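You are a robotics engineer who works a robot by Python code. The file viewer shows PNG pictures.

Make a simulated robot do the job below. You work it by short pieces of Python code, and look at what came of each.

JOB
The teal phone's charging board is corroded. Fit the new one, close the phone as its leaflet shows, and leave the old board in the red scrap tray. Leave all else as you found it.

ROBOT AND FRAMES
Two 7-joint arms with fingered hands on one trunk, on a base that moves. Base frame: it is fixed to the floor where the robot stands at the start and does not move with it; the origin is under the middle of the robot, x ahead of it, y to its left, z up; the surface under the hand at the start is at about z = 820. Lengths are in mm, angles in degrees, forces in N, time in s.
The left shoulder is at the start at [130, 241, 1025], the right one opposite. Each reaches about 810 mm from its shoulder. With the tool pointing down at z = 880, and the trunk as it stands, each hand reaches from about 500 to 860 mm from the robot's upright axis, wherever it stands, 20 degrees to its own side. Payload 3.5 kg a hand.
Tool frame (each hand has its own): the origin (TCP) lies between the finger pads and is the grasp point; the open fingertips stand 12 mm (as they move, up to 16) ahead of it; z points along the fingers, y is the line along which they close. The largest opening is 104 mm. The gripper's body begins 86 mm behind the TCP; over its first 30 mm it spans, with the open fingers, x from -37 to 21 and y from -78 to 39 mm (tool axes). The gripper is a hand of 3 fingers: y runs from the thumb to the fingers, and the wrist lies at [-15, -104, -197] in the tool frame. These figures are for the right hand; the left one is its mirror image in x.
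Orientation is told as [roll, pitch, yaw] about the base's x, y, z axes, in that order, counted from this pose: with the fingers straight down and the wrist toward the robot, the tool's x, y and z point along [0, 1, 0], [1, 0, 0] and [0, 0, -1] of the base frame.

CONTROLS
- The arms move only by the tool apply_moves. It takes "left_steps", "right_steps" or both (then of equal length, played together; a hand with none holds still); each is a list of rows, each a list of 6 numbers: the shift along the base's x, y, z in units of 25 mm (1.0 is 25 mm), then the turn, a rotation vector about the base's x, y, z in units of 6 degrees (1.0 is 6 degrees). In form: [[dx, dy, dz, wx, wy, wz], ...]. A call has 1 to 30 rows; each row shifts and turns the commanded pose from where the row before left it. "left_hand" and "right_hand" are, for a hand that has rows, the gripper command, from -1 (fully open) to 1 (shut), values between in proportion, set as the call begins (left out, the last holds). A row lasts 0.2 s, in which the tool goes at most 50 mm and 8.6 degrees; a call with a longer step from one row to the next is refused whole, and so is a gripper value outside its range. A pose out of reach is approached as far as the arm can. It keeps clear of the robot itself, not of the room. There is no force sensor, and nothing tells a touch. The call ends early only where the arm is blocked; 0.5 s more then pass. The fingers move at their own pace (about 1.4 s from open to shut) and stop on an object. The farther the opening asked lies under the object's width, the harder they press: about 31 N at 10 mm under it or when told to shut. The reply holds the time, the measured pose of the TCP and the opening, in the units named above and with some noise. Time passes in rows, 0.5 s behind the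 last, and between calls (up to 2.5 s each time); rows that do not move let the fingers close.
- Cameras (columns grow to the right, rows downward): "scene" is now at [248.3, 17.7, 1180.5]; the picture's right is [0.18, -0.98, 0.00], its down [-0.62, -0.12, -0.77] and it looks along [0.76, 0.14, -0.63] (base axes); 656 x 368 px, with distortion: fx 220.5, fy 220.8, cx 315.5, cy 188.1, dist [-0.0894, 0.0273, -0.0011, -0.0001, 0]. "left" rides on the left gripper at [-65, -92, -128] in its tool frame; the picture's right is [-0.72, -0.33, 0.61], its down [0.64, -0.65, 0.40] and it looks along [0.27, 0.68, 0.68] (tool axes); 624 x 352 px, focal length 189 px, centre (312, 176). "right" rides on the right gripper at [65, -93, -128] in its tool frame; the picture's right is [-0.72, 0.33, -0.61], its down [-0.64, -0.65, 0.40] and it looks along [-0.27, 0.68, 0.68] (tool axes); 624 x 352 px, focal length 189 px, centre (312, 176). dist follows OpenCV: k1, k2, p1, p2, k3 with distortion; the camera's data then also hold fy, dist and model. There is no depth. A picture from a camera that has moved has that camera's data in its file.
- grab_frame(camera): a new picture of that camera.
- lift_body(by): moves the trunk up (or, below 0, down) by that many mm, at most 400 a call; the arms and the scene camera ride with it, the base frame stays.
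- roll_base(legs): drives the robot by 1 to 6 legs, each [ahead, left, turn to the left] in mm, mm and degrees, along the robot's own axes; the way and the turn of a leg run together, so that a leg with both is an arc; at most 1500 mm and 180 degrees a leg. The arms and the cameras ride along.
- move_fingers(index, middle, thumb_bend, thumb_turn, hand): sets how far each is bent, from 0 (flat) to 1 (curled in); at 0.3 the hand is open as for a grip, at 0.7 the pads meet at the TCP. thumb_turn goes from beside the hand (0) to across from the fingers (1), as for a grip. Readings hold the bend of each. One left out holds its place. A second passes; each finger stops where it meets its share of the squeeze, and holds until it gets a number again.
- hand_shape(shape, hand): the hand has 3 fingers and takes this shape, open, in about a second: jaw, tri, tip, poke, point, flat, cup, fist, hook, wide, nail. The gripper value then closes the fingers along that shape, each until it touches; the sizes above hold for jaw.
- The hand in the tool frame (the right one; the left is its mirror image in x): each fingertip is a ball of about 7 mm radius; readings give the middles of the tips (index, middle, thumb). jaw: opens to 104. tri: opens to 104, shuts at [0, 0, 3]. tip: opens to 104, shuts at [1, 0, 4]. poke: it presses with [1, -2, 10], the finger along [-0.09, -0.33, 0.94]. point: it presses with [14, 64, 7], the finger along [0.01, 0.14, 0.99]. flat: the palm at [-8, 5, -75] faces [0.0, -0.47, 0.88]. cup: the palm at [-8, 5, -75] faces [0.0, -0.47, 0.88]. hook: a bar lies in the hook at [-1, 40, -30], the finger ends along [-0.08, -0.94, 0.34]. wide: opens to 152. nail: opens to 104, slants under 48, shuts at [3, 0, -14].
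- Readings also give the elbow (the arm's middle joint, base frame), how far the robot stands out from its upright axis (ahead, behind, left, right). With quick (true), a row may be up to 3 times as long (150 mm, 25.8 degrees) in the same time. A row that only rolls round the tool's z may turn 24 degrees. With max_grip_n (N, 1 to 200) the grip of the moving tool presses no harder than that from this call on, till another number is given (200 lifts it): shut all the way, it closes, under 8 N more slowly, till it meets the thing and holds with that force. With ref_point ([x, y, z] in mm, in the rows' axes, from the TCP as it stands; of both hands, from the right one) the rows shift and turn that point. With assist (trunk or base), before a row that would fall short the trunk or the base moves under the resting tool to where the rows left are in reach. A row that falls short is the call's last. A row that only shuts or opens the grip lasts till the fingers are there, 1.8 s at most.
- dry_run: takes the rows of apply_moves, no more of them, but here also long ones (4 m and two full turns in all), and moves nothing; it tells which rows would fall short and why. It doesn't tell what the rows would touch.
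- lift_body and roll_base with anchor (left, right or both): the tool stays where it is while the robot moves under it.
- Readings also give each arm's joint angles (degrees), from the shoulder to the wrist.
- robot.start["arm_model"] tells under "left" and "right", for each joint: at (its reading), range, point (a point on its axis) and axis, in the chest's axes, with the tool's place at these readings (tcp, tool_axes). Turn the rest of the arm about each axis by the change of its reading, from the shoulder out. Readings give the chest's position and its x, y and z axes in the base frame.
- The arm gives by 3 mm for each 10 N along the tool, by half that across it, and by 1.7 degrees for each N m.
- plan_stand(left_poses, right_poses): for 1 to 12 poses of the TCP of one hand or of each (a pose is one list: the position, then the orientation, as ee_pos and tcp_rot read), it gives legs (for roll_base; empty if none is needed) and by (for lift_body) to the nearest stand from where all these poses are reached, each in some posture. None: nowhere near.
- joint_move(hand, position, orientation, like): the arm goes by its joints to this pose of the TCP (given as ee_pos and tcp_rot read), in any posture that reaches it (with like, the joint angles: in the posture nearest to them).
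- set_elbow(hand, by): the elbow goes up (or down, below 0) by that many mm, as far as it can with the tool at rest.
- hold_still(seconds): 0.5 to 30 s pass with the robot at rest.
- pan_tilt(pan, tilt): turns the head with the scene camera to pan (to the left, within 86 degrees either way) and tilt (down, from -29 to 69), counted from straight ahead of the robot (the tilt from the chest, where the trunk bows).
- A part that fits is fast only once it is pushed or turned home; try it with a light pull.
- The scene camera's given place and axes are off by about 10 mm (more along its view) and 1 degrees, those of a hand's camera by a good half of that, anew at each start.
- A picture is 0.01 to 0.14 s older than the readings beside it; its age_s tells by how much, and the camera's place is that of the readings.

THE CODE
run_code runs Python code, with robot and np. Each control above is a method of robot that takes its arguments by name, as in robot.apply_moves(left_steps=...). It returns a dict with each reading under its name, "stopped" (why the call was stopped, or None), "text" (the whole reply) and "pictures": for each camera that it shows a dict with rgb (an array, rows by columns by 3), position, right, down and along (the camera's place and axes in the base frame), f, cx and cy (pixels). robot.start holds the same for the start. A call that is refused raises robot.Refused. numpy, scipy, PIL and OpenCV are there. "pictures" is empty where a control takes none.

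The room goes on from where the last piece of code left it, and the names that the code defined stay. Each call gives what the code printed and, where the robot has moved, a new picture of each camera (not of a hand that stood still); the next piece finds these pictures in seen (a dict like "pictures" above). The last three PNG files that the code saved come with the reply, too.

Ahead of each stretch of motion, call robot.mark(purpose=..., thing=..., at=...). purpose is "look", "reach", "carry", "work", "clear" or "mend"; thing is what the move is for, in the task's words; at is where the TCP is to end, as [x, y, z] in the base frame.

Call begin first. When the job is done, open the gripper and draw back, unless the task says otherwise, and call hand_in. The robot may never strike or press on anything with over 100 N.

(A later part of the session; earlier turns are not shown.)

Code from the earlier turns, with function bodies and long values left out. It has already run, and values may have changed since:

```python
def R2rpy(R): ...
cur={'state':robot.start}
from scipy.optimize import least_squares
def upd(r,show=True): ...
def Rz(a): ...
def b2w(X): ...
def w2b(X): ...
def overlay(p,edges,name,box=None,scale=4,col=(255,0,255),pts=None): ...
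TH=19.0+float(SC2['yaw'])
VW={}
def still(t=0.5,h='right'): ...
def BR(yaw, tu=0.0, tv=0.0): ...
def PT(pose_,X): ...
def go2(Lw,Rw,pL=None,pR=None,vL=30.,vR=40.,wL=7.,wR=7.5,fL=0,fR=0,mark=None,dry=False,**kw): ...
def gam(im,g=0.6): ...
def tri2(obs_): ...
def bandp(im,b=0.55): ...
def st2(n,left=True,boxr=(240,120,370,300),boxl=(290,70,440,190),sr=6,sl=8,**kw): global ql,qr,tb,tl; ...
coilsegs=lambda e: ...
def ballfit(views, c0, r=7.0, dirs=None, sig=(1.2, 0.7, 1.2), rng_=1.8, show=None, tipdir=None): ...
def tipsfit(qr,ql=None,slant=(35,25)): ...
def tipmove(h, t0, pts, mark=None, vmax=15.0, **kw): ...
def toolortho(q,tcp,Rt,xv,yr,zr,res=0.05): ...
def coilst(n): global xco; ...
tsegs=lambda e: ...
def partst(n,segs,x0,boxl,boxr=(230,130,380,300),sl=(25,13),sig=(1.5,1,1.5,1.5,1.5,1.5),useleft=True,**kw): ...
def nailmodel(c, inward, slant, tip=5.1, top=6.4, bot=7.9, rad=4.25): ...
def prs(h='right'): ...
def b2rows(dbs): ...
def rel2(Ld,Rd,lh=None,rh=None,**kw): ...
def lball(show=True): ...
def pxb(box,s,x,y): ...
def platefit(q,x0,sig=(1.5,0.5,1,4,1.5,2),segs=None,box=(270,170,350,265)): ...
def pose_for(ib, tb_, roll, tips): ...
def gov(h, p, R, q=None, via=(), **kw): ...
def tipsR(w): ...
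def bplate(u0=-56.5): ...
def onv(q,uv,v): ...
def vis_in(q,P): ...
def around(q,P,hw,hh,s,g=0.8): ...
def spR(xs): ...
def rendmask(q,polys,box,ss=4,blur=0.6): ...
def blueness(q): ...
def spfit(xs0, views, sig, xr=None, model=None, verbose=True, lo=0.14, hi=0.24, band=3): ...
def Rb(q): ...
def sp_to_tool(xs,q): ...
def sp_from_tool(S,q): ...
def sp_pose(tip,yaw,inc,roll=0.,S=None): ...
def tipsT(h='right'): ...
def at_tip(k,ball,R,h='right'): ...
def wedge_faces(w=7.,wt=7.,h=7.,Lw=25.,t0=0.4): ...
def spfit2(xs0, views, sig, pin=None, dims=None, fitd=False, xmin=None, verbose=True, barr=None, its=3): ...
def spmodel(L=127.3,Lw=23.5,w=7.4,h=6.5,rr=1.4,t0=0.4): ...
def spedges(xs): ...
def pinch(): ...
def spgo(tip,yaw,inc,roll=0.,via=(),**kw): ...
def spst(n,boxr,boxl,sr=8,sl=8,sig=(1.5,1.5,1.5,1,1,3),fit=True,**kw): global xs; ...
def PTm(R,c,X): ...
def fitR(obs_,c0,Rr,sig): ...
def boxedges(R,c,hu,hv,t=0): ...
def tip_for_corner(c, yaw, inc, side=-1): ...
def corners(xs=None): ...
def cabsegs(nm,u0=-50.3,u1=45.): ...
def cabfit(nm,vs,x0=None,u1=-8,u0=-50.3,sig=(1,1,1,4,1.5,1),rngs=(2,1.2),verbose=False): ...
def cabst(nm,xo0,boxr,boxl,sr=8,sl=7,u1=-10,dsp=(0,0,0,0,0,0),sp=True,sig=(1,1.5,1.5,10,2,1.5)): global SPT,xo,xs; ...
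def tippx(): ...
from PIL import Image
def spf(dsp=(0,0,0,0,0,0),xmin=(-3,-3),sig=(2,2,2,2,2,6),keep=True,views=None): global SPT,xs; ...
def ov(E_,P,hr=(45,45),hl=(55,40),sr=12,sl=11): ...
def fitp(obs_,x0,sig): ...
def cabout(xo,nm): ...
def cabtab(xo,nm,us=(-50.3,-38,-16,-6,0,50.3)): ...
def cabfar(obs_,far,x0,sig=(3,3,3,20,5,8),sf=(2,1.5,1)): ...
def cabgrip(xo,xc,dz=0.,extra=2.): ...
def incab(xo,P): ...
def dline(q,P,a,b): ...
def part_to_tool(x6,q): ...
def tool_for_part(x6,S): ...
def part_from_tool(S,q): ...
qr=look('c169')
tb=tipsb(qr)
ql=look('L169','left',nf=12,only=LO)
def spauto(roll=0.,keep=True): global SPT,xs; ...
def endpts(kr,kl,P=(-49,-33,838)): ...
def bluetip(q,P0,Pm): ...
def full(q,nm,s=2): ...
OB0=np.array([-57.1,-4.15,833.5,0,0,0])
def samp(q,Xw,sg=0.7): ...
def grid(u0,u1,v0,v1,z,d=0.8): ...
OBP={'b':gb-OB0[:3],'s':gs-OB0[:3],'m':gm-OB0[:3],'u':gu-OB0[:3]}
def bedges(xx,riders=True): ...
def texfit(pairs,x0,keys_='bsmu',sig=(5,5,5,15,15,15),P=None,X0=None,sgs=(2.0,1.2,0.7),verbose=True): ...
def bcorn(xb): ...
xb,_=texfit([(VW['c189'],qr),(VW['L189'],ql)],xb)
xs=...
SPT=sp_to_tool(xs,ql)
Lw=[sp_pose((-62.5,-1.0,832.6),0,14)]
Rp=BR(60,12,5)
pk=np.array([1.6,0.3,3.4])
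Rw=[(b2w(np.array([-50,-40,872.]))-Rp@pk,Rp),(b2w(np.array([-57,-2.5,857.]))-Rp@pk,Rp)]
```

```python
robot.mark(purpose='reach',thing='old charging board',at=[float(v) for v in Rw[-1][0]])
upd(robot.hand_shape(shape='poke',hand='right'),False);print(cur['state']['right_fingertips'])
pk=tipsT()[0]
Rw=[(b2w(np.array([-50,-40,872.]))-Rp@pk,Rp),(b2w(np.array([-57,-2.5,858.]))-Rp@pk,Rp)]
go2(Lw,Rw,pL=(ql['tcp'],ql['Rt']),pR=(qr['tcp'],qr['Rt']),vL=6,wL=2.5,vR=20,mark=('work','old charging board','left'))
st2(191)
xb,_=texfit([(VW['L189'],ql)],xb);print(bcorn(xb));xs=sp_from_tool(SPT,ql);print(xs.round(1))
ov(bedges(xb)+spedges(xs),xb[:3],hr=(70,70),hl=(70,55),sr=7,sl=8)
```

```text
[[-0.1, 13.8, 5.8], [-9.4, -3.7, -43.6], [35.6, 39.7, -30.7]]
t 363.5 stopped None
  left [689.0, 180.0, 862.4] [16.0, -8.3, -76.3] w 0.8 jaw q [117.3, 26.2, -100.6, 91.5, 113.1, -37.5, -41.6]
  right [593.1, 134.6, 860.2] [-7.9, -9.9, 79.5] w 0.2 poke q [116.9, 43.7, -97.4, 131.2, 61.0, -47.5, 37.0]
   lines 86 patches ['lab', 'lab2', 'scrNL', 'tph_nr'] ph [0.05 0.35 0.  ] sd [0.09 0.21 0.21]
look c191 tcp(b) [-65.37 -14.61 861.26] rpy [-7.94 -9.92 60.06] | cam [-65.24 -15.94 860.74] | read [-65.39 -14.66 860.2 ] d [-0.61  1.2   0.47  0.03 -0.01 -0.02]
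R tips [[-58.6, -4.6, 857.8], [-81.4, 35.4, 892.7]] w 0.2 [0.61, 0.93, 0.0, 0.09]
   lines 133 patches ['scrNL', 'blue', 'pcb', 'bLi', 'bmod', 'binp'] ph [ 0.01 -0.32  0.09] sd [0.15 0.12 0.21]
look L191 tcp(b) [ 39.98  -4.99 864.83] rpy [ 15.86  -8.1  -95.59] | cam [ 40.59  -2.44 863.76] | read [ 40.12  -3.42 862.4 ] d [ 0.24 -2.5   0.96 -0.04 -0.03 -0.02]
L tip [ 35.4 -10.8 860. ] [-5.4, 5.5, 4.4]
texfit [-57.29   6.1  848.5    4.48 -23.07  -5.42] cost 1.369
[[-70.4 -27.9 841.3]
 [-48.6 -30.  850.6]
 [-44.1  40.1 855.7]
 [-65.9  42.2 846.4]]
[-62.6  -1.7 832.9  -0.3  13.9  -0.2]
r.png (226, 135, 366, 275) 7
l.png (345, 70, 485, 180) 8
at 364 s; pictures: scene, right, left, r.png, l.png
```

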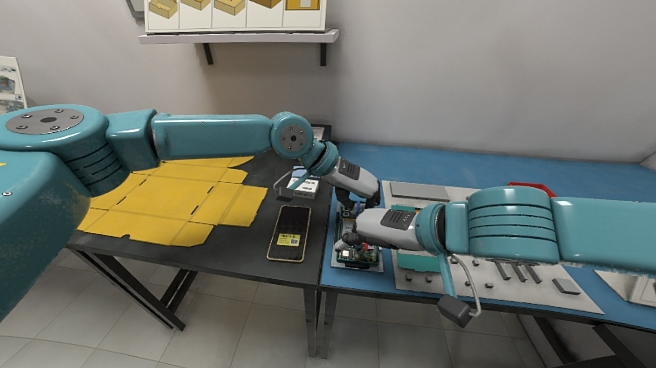

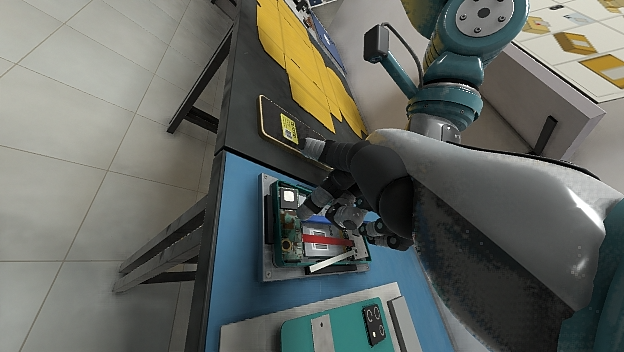

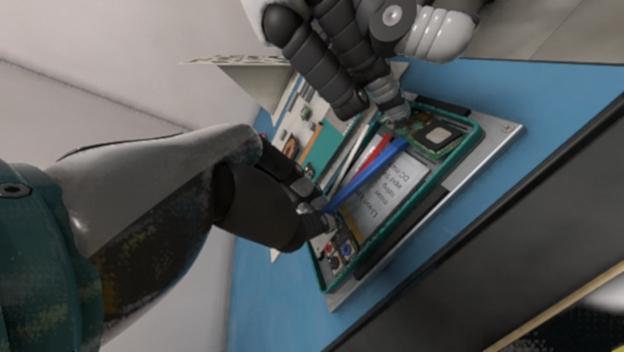

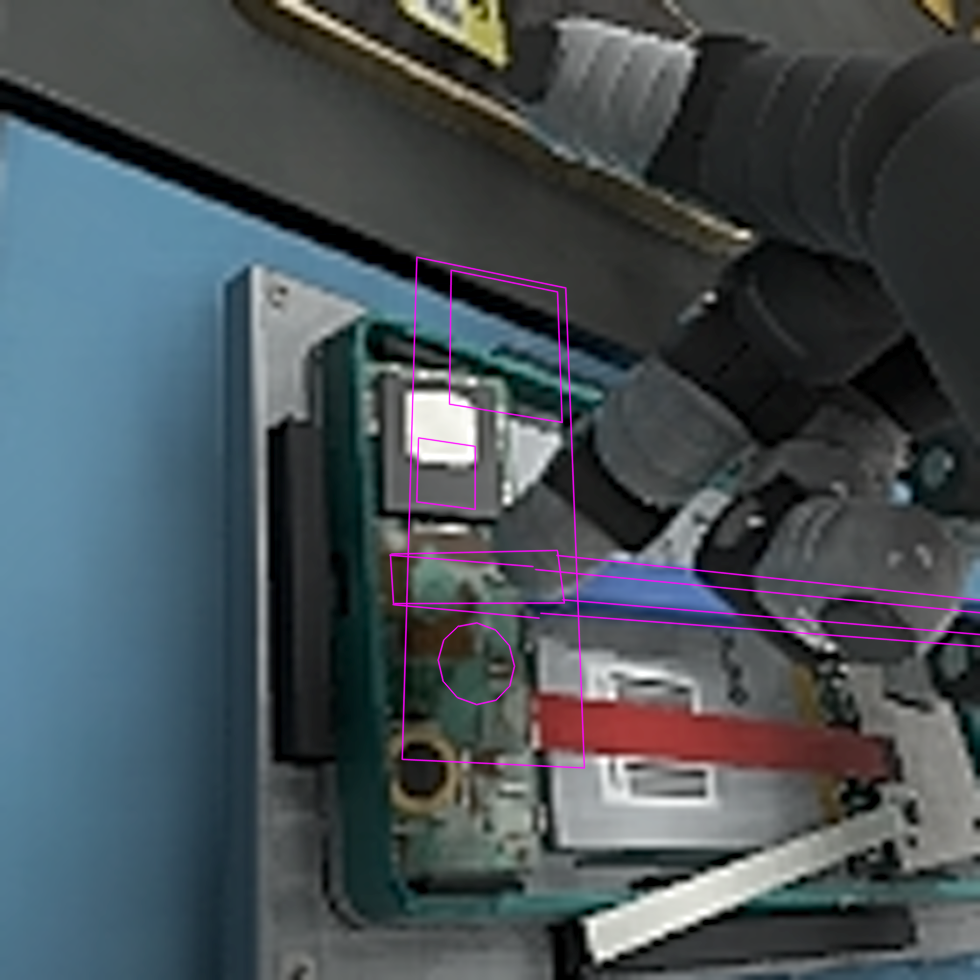

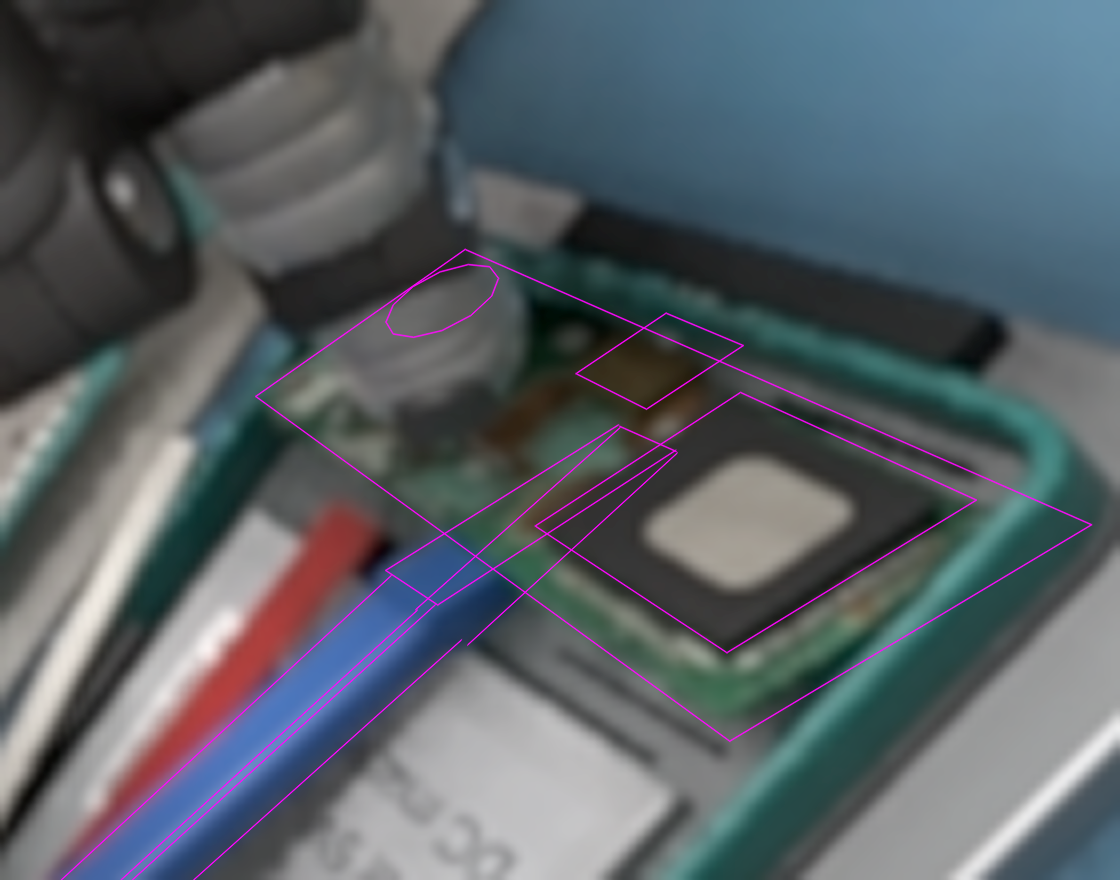

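```python
xb0=np.array([-59.05,-4.18,837.61,-0.3,-21.95,-2.5])
xb,_=texfit([(VW['c189'],qr),(VW['L189'],ql)],xb0,'s',sig=(1,.3,1,1,3,1),sgs=(1.2,0.7));print(bcorn(xb))
# true outline is ~1 mm further +u than first measured
def bedges(xx,riders=True):
    E=[]
    def box(u0,u1,v0,v1,z):
        c=PT(xx,np.array([(u0,v0,z),(u1,v0,z),(u1,v1,z),(u0,v1,z)])-OB0[:3]);return [(c[i],c[(i+1)%4]) for i in range(4)]
    E+=box(-68,-44.5,-39.3,31,833.5)+box(-68,-61,-8,1,836.4)
    if riders:
        E+=box(-65,-48.3,6.3,27.6,837.1)
        c=PT(xx,np.array([(-61+5*np.cos(a),-28.3+5*np.sin(a),837.1) for a in np.linspace(0,2*np.pi,13)])-OB0[:3]);E+=[(c[i],c[i+1]) for i in range(12)]
    return E
xs=spfit2(xs,[qr,ql],(2,2,0.5,2,2,3),pin=(107.5,pinch(),np.array([2.5,3,1.5])),xmin=[40,16],barr=[(40,50),(25,90)])
def ball_edges(c,r=7,q=None):
    d=b2w(np.array(c,float))-q['position'];d/=np.linalg.norm(d);a=np.cross(d,[0,0,1.]);a/=np.linalg.norm(a);b=np.cross(d,a)
    P=[b2w(np.array(c,float))+r*(a*np.cos(t)+b*np.sin(t)) for t in np.linspace(0,2*np.pi,25)];return [(P[i],P[i+1]) for i in range(24)]
def ov2(E_,P,balls=(),hr=(45,45),hl=(55,40),sr=12,sl=11):
    for q,h,s,nm in ((qr,hr,sr,'r.png'),(ql,hl,sl,'l.png')):
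        _,box=around(q,P,h[0],h[1],1);print(nm,box,s);Image.fromarray(gam(overlay(q,list(E_)+sum([ball_edges(c,7,q) for c in balls],[]),None,box,s),0.7)).save(nm)
ov2(bedges(xb)+spedges(xs),xb[:3],[tb[0]],hr=(50,55),hl=(65,50),sr=9,sl=9)
```

```text
texfit [-59.18  -4.32 837.9   -1.45 -22.34  -3.07] cost 0.138
[[-72.4 -38.9 834.2]
 [-50.4 -40.  843.2]
 [-46.   30.2 841.6]
 [-67.9  31.4 832.6]]
spudger [-65.52  -1.22 833.55  -0.41  13.02   2.98] sd [0.9  0.3  0.35 0.34 0.33 2.22] cost 150
r.png (237, 163, 337, 273) 9
l.png (350, 74, 480, 174) 9
at 364 s; pictures: r.png, l.png
```

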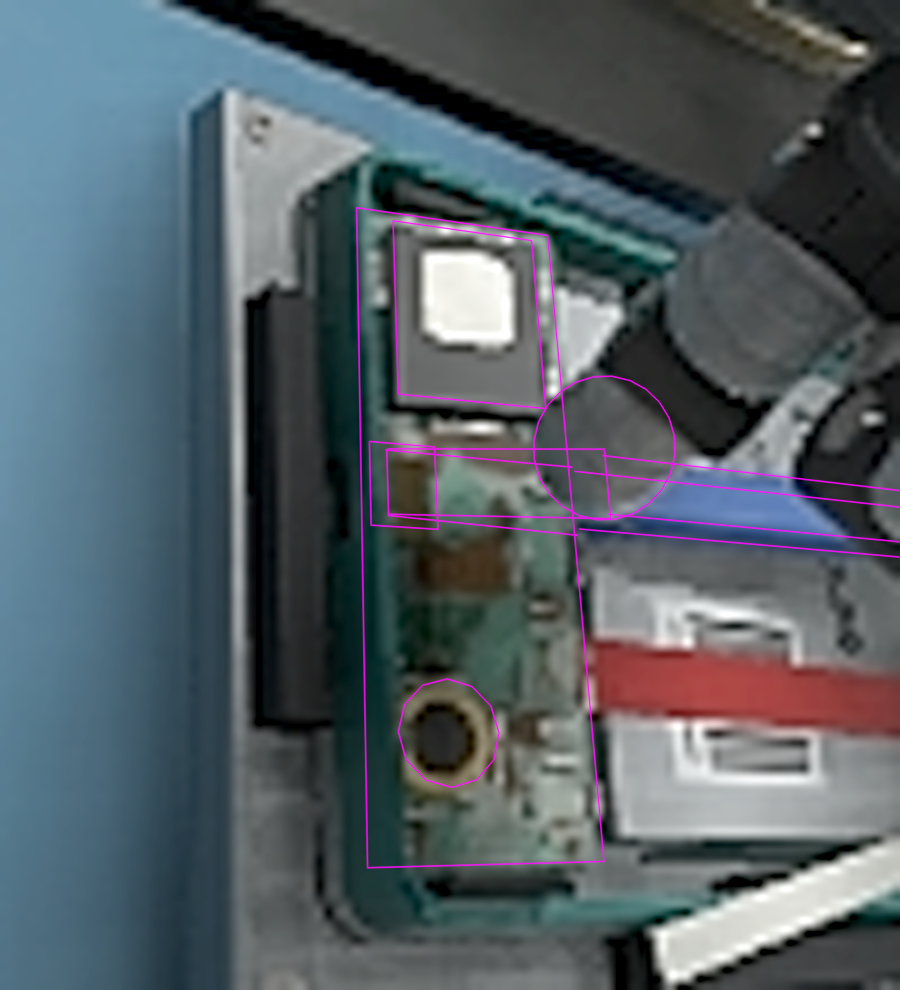

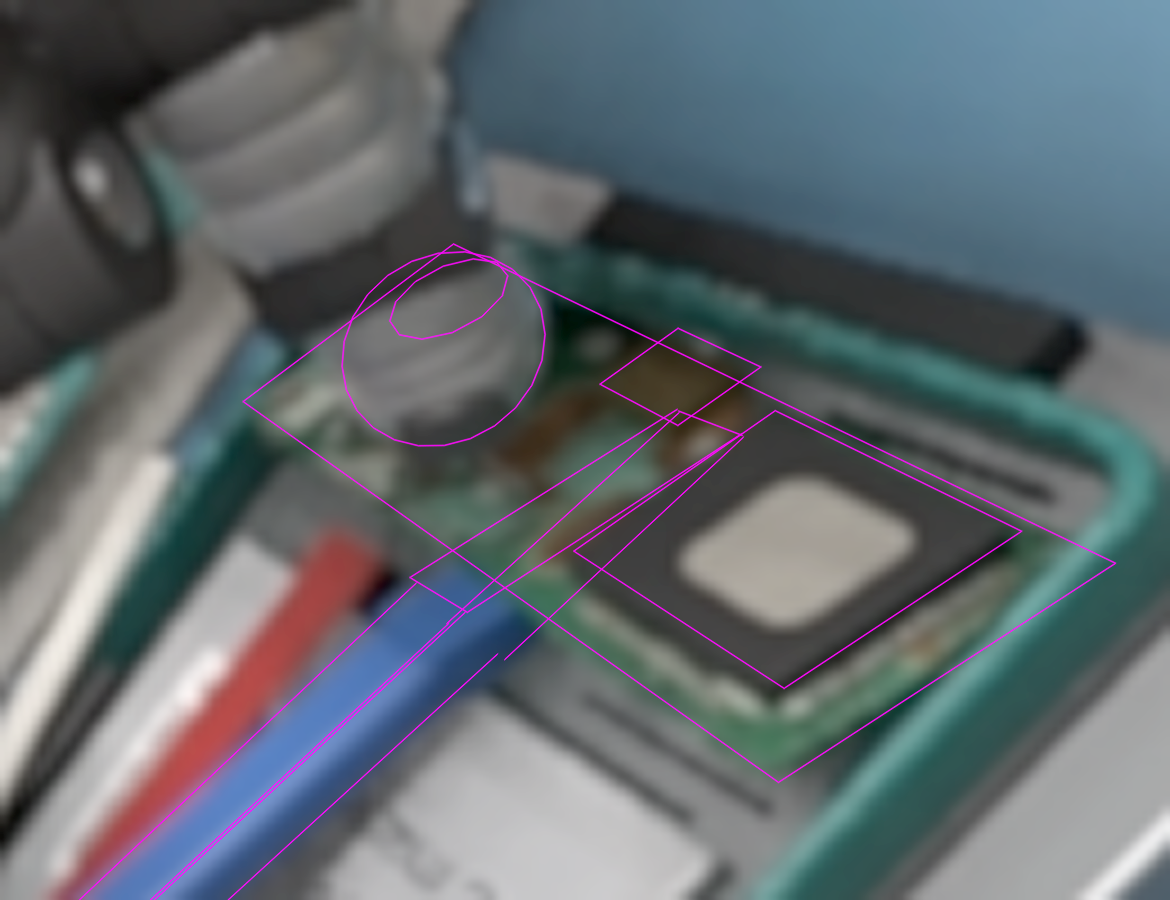

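```python
def both(qL,qR,Lw,Rw,**kw): return go2(Lw,Rw,pL=(qL['tcp'],qL['Rt']),pR=(qR['tcp'],qR['Rt']),**kw)
gov('right',*at_tip(0,(-58.8,-2.5,845.6),Rp),vmax=5,mark=('work','old charging board'))
spgo((-62.5,-1.0,840.5),0,10.5,vmax=3,wmax=1.5)
st2(192)
xs=sp_from_tool(SPT,ql);print(xs.round(1))
xb,_=texfit([(VW['c189'],qr),(VW['L189'],ql)],xb0,'s',sig=(1,.3,1,1,3,1),sgs=(1.2,0.7));print(bcorn(xb))
ov2(bedges(xb)+spedges(xs),xb[:3],[tb[0]],hr=(50,55),hl=(65,50),sr=9,sl=9)
```

```text
t 364.8 [-63.48 -14.05 847.6 ] [-8.1, -10.6, 79.4] w 0.2 [[-0.1, 11.3, 5.6], [-10.1, -3.8, -46.8], [36.4, 40.4, -31.4]] [0.61, 0.93, 0.0, 0.08]
t 366.1 [ 42.34  -2.82 863.3 ] [12.6, -8.1, -75.4] w 0.0 [[-6.9, 7.0, 5.0], [11.9, 7.4, 3.9], [-0.2, -9.6, 2.5]] [0.69, 0.7, 0.67, 1.0]
   lines 87 patches ['lab', 'lab2', 'scrNL', 'tph_nr'] ph [0.05 0.35 0.  ] sd [0.09 0.2  0.2 ]
look c192 tcp(b) [-63.67 -13.1  849.74] rpy [ -8.1  -10.75  60.05] | cam [-64.09 -12.55 850.34] | read [-63.15 -15.23 848.6 ] d [ 0.52 -0.32 -0.6   0.01  0.01 -0.05]
R tips [[-63.5, -6.2, 844.9], [-82.4, 37.2, 881.0]] w 0.2 [0.68, 0.93, 0.0, 0.09]
   lines 113 patches ['scrNL', 'blue', 'pcb', 'bLi', 'bmod', 'binp'] ph [ 0.03 -0.34  0.1 ] sd [0.17 0.14 0.21]
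look L192 tcp(b) [ 42.41  -3.78 865.89] rpy [ 12.62  -8.   -94.63] | cam [ 43.44  -1.97 864.69] | read [ 42.34  -2.82 863.3 ] d [-0.42 -1.99  1.1  -0.04 -0.03  0.  ]
L tip [ 36.2 -11.1 860.5] [-6.9, 7.0, 5.0]
[-61.8  -1.2 839.7   0.2  10.7   0.2]
texfit [-60.22  -4.46 839.44  -0.74 -32.16  -3.32] cost 0.157
[[-72.6 -39.  833.5]
 [-52.4 -40.2 846.2]
 [-47.9  30.1 845.4]
 [-68.   31.3 832.7]]
r.png (245, 160, 345, 270) 9
l.png (355, 75, 485, 175) 9
at 366 s; pictures: scene, right, left, r.png, l.png
```

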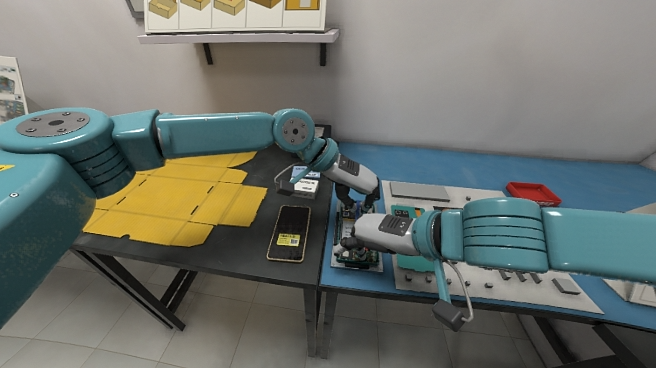

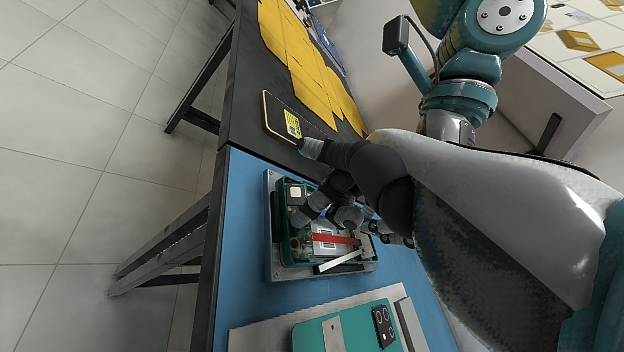

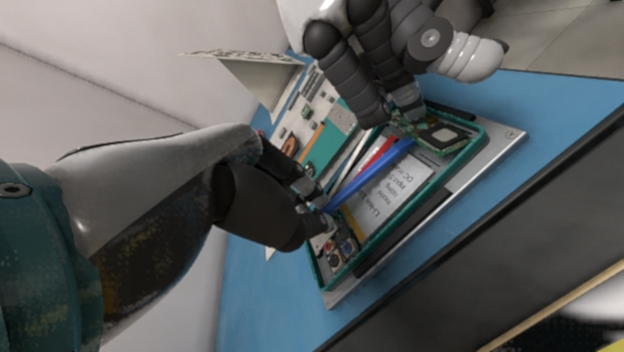

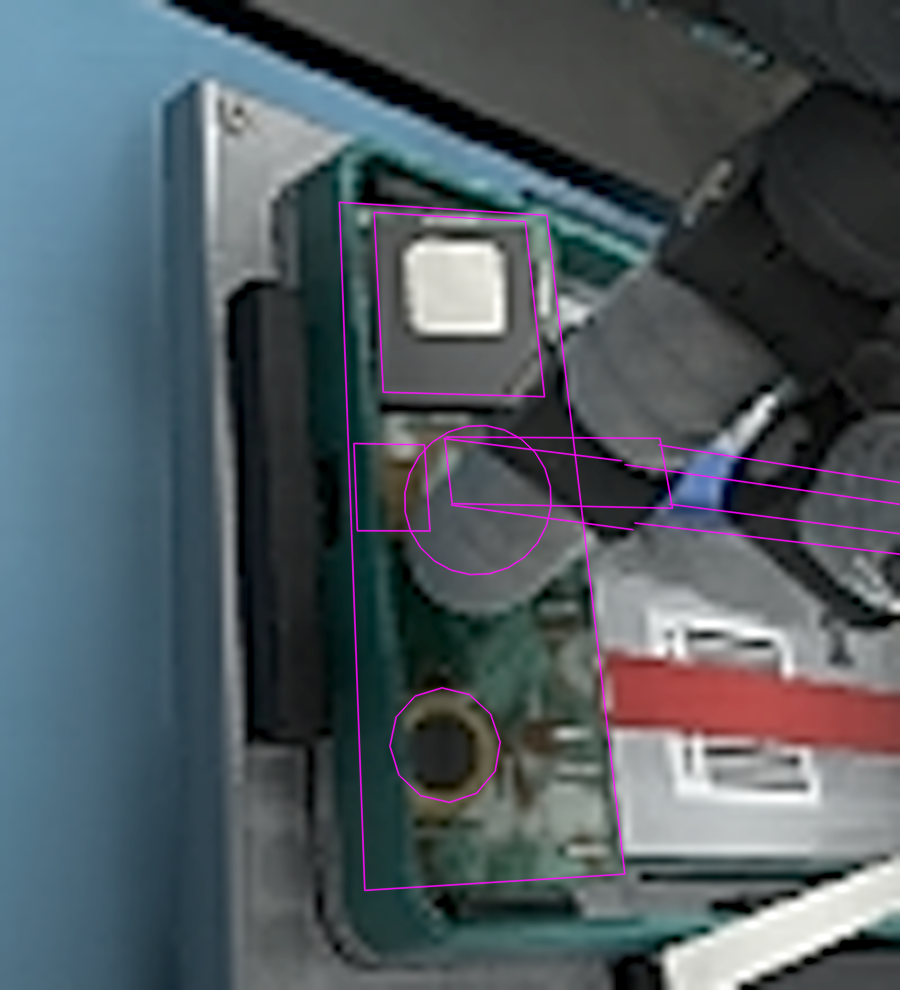

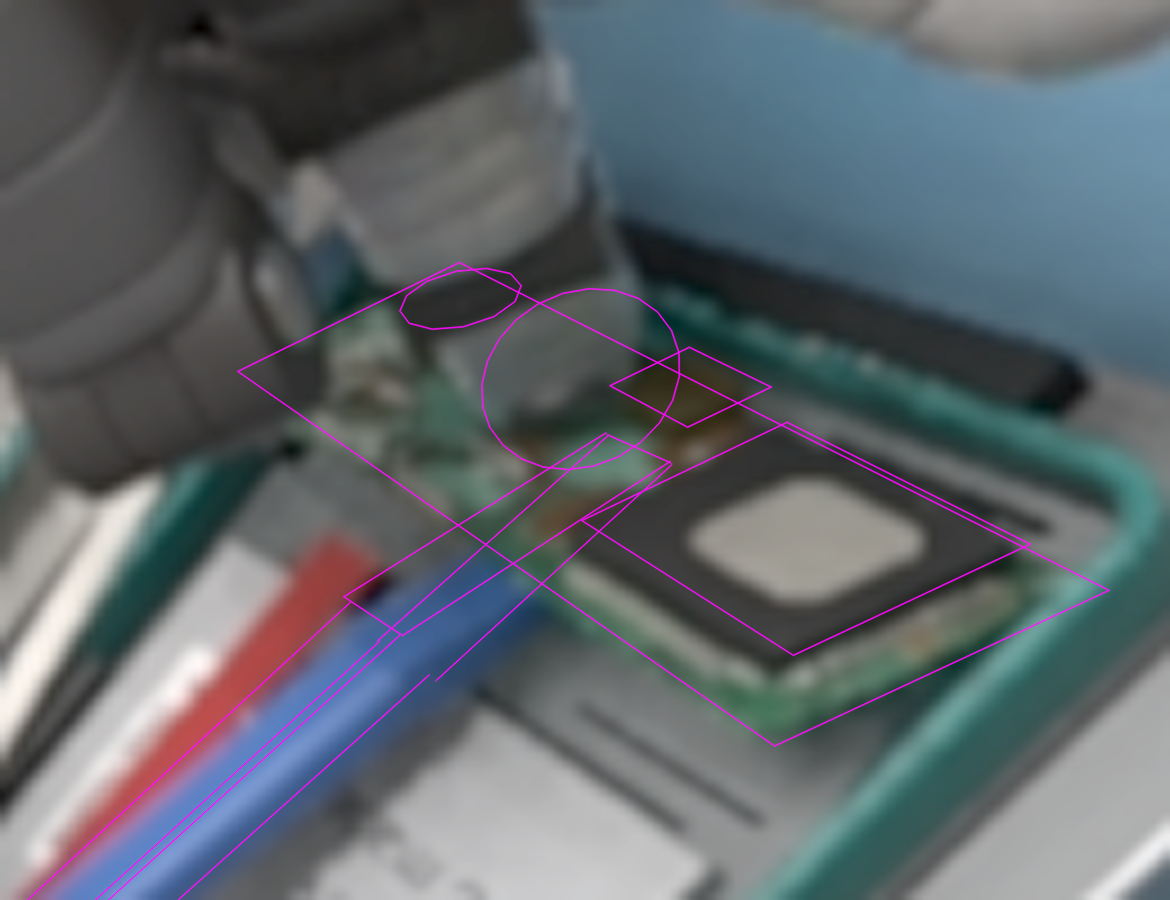

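```python
still(1.0)
st2(193)
xs=sp_from_tool(SPT,ql);print(xs.round(1))
ov2([],xb[:3],[tb[0]],hr=(50,55),hl=(65,50),sr=9,sl=9)
```

```text
t 367.2 [-63.93 -14.43 846.6 ] [-8.0, -10.5, 79.3] w 0.2 [[2.1, 0.9, 2.9], [-10.1, -3.8, -46.8], [37.5, 39.5, -29.9]] [0.7, 0.93, 0.0, 0.09]
   lines 85 patches ['lab', 'lab2', 'scrNL', 'tph_nr'] ph [0.05 0.35 0.  ] sd [0.1 0.2 0.2]
look c193 tcp(b) [-64.36 -13.04 849.09] rpy [ -8.03 -10.64  60.08] | cam [-64.5  -12.27 849.89] | read [-63.93 -14.43 846.6 ] d [ 0.37 -0.6  -0.75  0.    0.03 -0.05]
R tips [[-65.1, -10.9, 846.1], [-83.0, 37.3, 880.3]] w 0.2 [0.7, 0.93, 0.0, 0.09]
   lines 114 patches ['scrNL', 'blue', 'red', 'pcb', 'bLi', 'bmod'] ph [ 0.06 -0.24  0.08] sd [0.17 0.14 0.22]
look L193 tcp(b) [ 42.62  -3.3  865.85] rpy [ 12.65  -7.99 -94.6 ] | cam [ 43.69  -1.54 864.63] | read [ 42.44  -2.53 863.4 ] d [-0.47 -1.95  1.13 -0.04 -0.02  0.  ]
L tip [ 35.7 -10.  860.6] [-7.6, 6.4, 4.6]
[-61.6  -0.8 839.6   0.2  10.7   0.2]
r.png (246, 160, 346, 270) 9
l.png (355, 74, 485, 174) 9
at 367 s; pictures: scene, r.png, l.png
```

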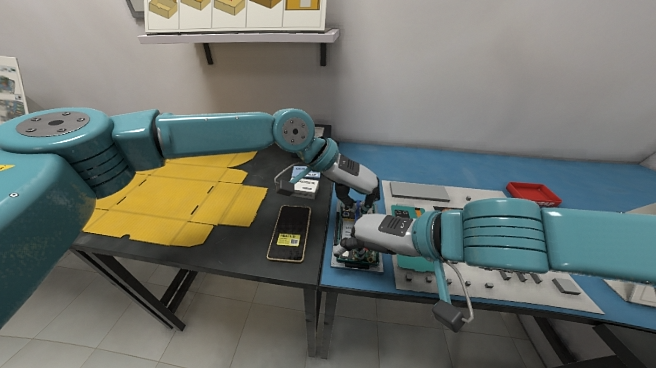

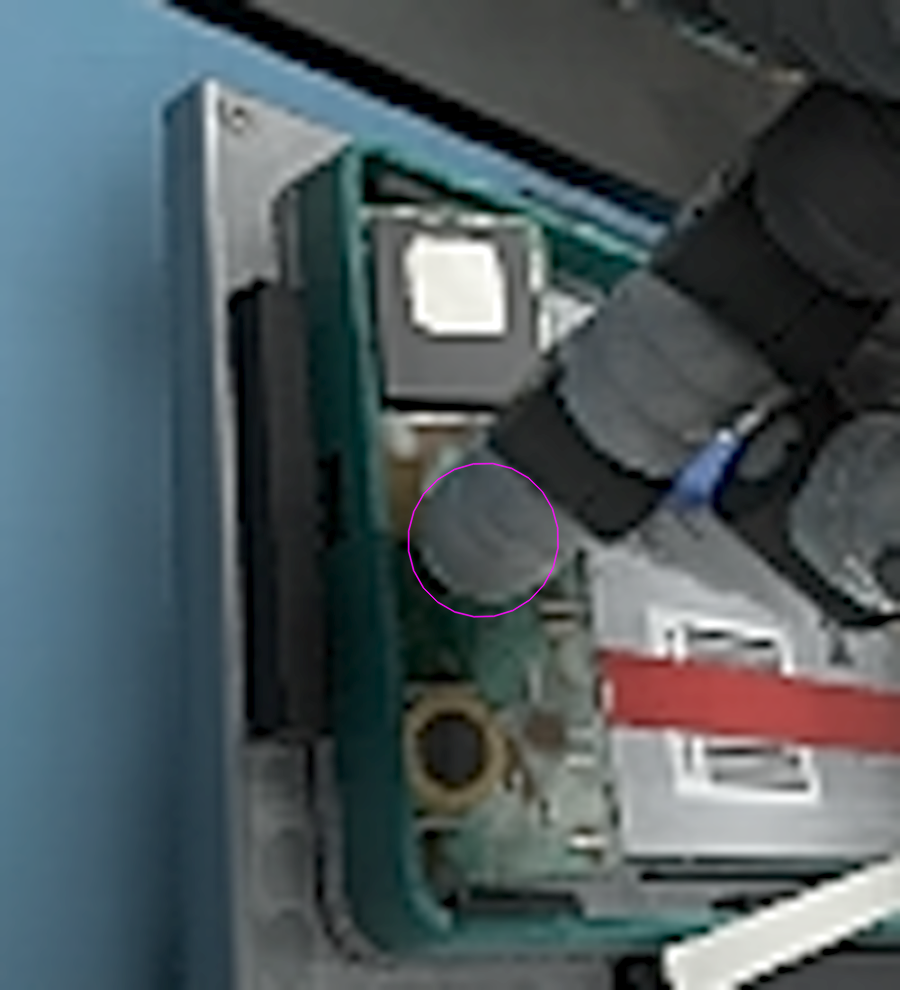

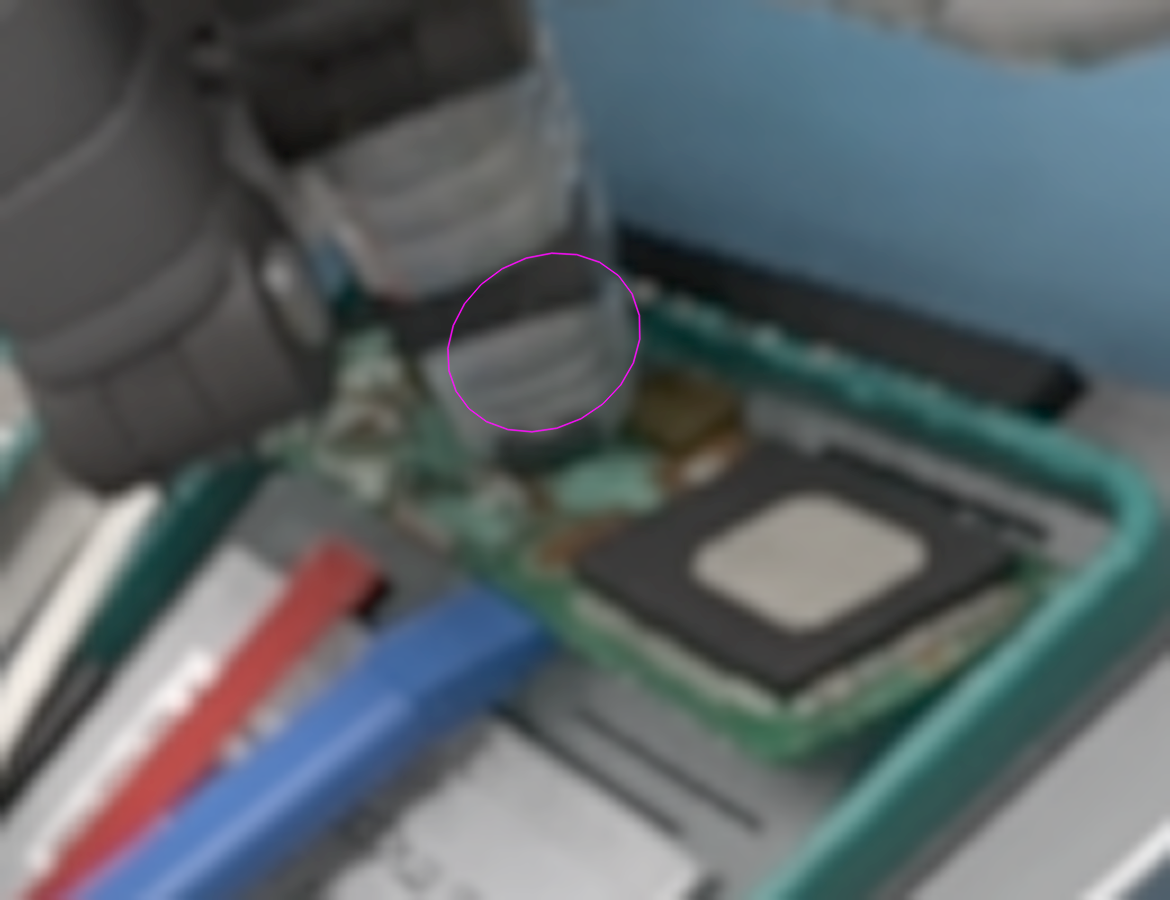

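```python
br_=(246,160,346,270);bl_=(355,74,485,174)
print(tri2([(qr,pxb(br_,9,490,528)),(ql,pxb(bl_,9,538,385))]))
print(pinch(),ql['state']['left_fingertips'],ql['state']['left_width'])
xs=spfit2(np.array([-59,-0.5,835.,0,12.5,0]),[ql],(3,2,3,2,3,3),pin=(107.5,pinch(),np.array([3,2,1.5])),xmin=[15],barr=[(22,90)])
xb,_=texfit([(VW['c189'],qr),(VW['L189'],ql)],xb,'sm',sig=(2,.5,2,2,5,2),sgs=(1.2,0.7));print(bcorn(xb))
ov2(bedges(xb)+spedges(xs),xb[:3],[],hr=(50,55),hl=(75,55),sr=9,sl=8)
```

```text
(array([-62.43,  -9.14, 844.99]), [0.14, 0.14])
[ 43.15  -2.41 861.59] [[-7.6, 6.4, 4.6], [11.9, 7.4, 3.9], [-0.2, -9.6, 2.5]] 0.0
spudger [-57.65   1.18 836.13  -2.31  12.32  -2.78] sd [0.33 0.94 0.97 0.78 0.81 1.97] cost 58
texfit [-58.75  -3.78 844.97 -17.71 -27.34   7.27] cost 0.907
[[-69.9 -39.  849. ]
 [-48.9 -36.3 860. ]
 [-47.6  31.4 840.9]
 [-68.6  28.8 830. ]]
r.png (252, 158, 352, 268) 9
l.png (340, 67, 490, 177) 8
at 367 s; pictures: r.png, l.png
```

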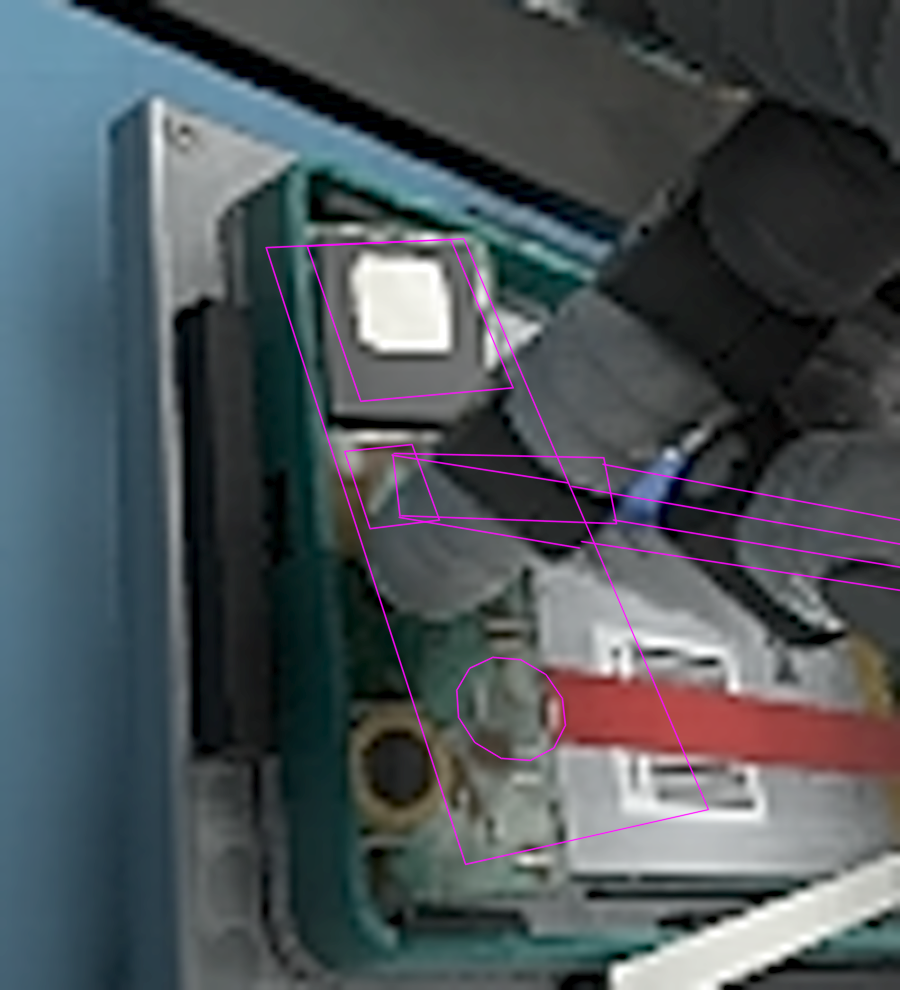

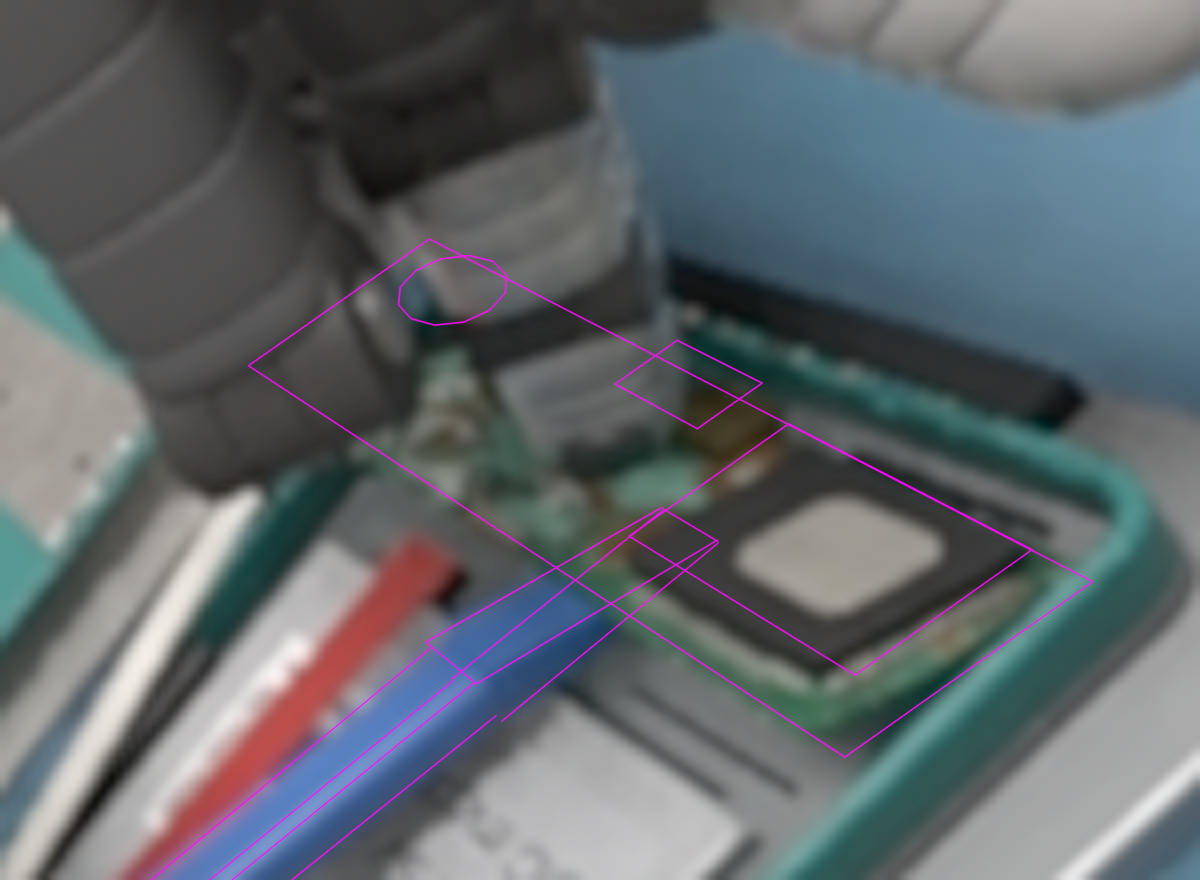

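```python
def texfit2(trip,x0,sig=(5,5,5,15,15,15),X0=None,sgs=(1.2,0.7),verbose=True):
    X0=OB0 if X0 is None else X0;x0=np.array(x0,float);xx=x0.copy()
    T=[(a,b,np.concatenate([OBP[k] for k in P]) if isinstance(P,str) else P) for a,b,P in trip]
    for sg in sgs:
        refs=[samp(a,PT(X0,P),sg).astype(float) for a,b,P in T]
        def f(v):
            out=[]
            for (a,b,P),r_ in zip(T,refs):
                s_=samp(b,PT(v,P),sg).astype(float);s_=(s_-s_.mean(0))/(s_.std(0).mean()+1);r2=(r_-r_.mean(0))/(r_.std(0).mean()+1);out.append(((s_-r2)*3).ravel())
            return np.concatenate(out+[(v-x0)/np.array(sig)*3])
        def J(v):
            st_=np.array([.1,.1,.1,.2,.4,.2]);return np.stack([(f(v+np.eye(6)[i]*st_[i])-f(v-np.eye(6)[i]*st_[i]))/(2*st_[i]) for i in range(6)],1)
        s=least_squares(f,xx,jac=J,loss='soft_l1',max_nfev=25);xx=s.x
    if verbose: print('texfit',xx.round(2),'cost',round(s.cost/len(s.fun),3))
    return xx
def bcorn(xb): return w2b(PT(xb,np.array([(-10.9,-35.2,0),(12.6,-35.2,0),(12.6,35.2,0),(-10.9,35.2,0)]))).round(1)
gs2=grid(-62,-50,12,27,837.1)-OB0[:3];OBP['w']=gs2
xb=texfit2([(VW['c189'],qr,'w'),(VW['c189'],qr,'m'),(VW['L189'],ql,'s')],[-59.5,-4.3,838.5,0,-26,-2.5],sig=(2,1,2,2,5,2));print(bcorn(xb))
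xs=spfit2(xs,[qr,ql],(3,2,3,2,3,3),pin=(105.5,pinch(),np.array([3,1.5,1.5])),xmin=[40,15],barr=[(26,31),(22,90)])
ov2(bedges(xb)+spedges(xs),xb[:3],[],hr=(60,55),hl=(75,55),sr=9,sl=8)
```

```text
texfit [-59.12  -3.75 837.94   0.98 -25.72  -2.16] cost 0.187
[[-70.  -38.6 832.7]
 [-48.8 -39.4 842.9]
 [-46.7  31.  844. ]
 [-67.9  31.8 833.8]]
spudger [-57.62  -0.23 834.72  -1.79  12.88  -4.36] sd [0.33 0.25 0.29 0.54 0.56 1.9 ] cost 95
r.png (236, 160, 356, 270) 9
l.png (346, 72, 496, 182) 8
at 367 s; pictures: r.png, l.png
```

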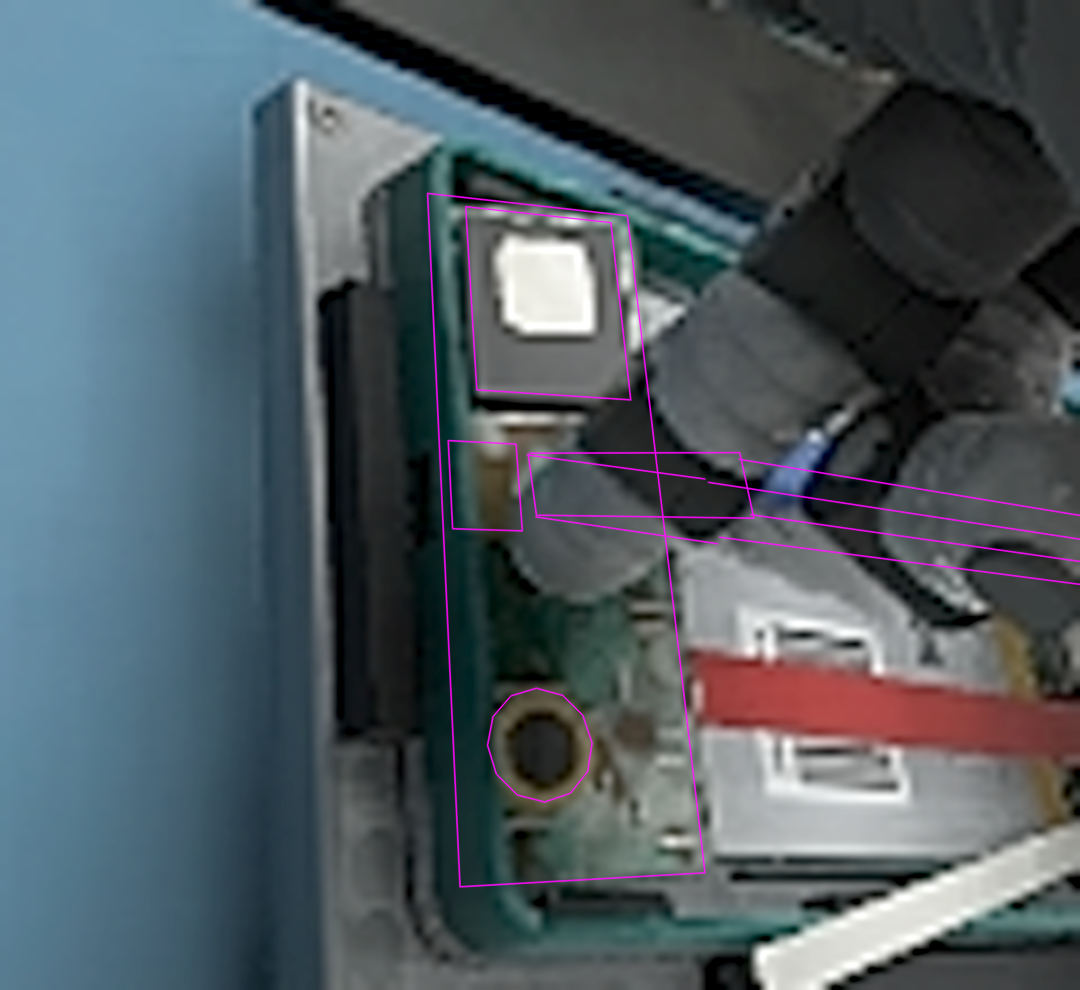

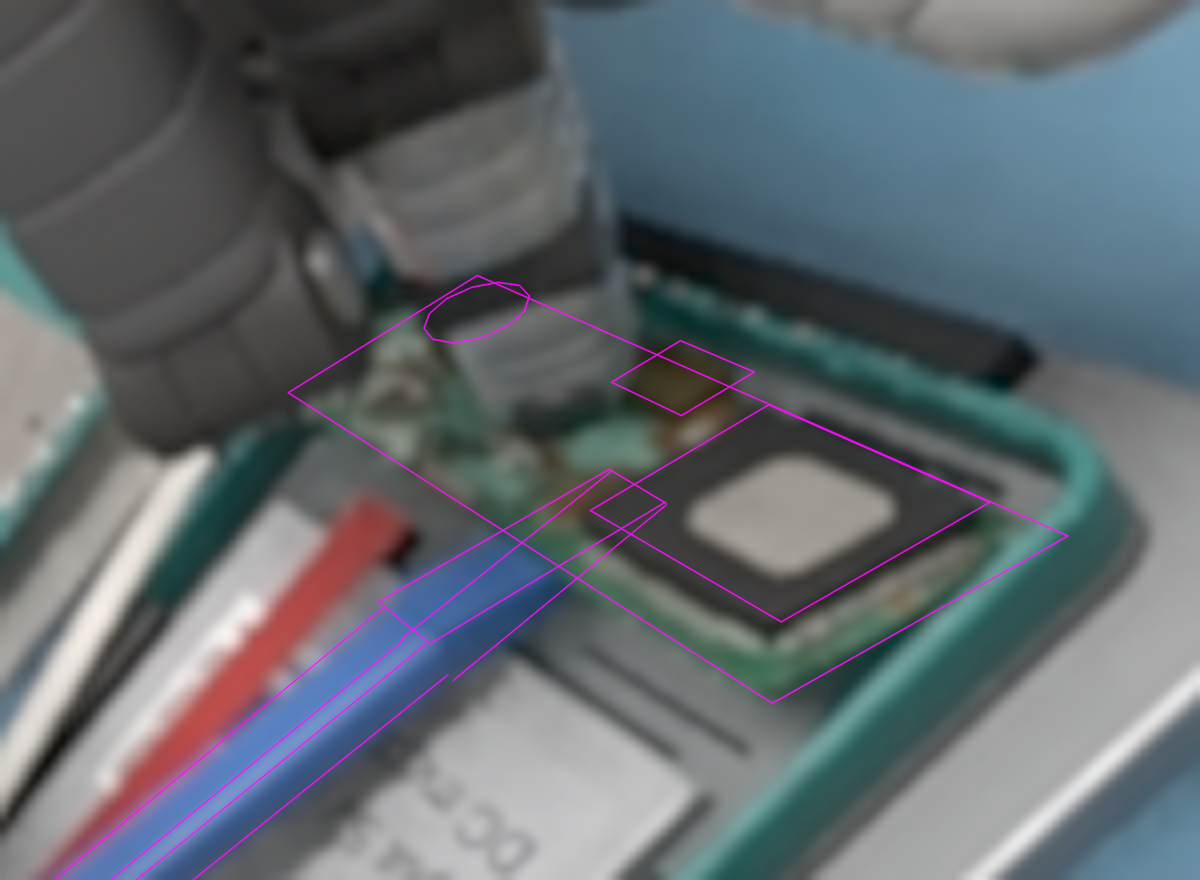

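```python
SPT=sp_to_tool(np.array([-58.3,-0.2,838.5,-1.5,11,0]),ql)
robot.mark(purpose='work',thing='old charging board',at=[float(v) for v in qr['tcp']+Rz(TH)@np.array([2.6,7.8,1.8])])
Ld=[(-1,-0.3,-2),(-2,-0.4,-1.2),(-2.3,-0.4,0),(0,0,0),(0,0,1.5),(0,0,1.5)]
Rd=[(0,0.5,2),(0.5,3,1.5),(1.2,3,0),(0.9,1.3,-1.7),(0,0,0),(0,0,0)]
def rows_(D): return [[float(x_) for x_ in np.concatenate([Rz(TH)@np.array(list(d)+[0]*(6-len(d)),float)[:3]/25,Rz(TH)@np.array(list(d)+[0]*(6-len(d)),float)[3:]/6])] for d in D]
upd(robot.apply_moves(left_steps=rows_(Ld),right_steps=rows_(Rd)),False)
st2(194)
xs=sp_from_tool(SPT,ql);print(xs.round(1))
xb=texfit2([(VW['c189'],qr,'w'),(VW['c189'],qr,'m'),(VW['L189'],ql,'s')],xb,sig=(2,1,2,2,5,2));print(bcorn(xb))
xs=spfit2(xs-[0,0,3,0,-1.5,0],[ql],(3,1,3,2,3,3),pin=(105.5,pinch(),np.array([3,1.5,1.5])),xmin=[19],barr=[(22,90)])
ov2(bedges(xb)+spedges(xs),xb[:3],[tb[0]],hr=(60,55),hl=(75,55),sr=9,sl=8)
```

```text
   lines 91 patches ['lab', 'lab2', 'scrNL', 'tph_nr'] ph [0.05 0.35 0.  ] sd [0.11 0.18 0.19]
look c194 tcp(b) [-63.01  -4.11 851.01] rpy [ -8.05 -10.64  60.07] | cam [-63.95  -4.23 851.03] | read [-62.54  -5.28 850.3 ] d [ 0.83  0.41 -0.05  0.03  0.01 -0.03]
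R tips [[-60.4, 1.4, 847.2], [-81.7, 46.3, 882.2]] w 0.2 [0.66, 0.93, 0.0, 0.08]
   lines 110 patches ['scrNL', 'blue', 'pcb', 'bLi', 'bmod'] ph [0.27 0.14 0.03] sd [0.16 0.14 0.21]
look L194 tcp(b) [ 37.11  -3.48 866.84] rpy [ 12.71  -8.01 -94.59] | cam [ 36.95  -2.17 865.61] | read [ 37.82  -2.72 866.4 ] d [ 0.54 -1.18  1.17 -0.02 -0.02  0.01]
L tip [ 31.6  -9.6 862.5] [-6.0, 5.9, 4.0]
[-63.8  -0.4 839.4  -1.5  11.1  -0. ]
texfit [-58.53  -2.23 838.17   1.27 -26.76   0.26] cost 0.23
[[-67.7 -37.5 832.6]
 [-46.8 -37.4 843.1]
 [-47.8  33.  844.5]
 [-68.8  32.9 834. ]]
spudger [-63.95  -0.43 836.15  -0.54  11.53   5.69] sd [0.96 0.87 0.93 0.69 0.73 2.15] cost 152
r.png (235, 169, 355, 279) 9
l.png (342, 80, 492, 190) 8
at 369 s; pictures: scene, right, left, r.png, l.png
```

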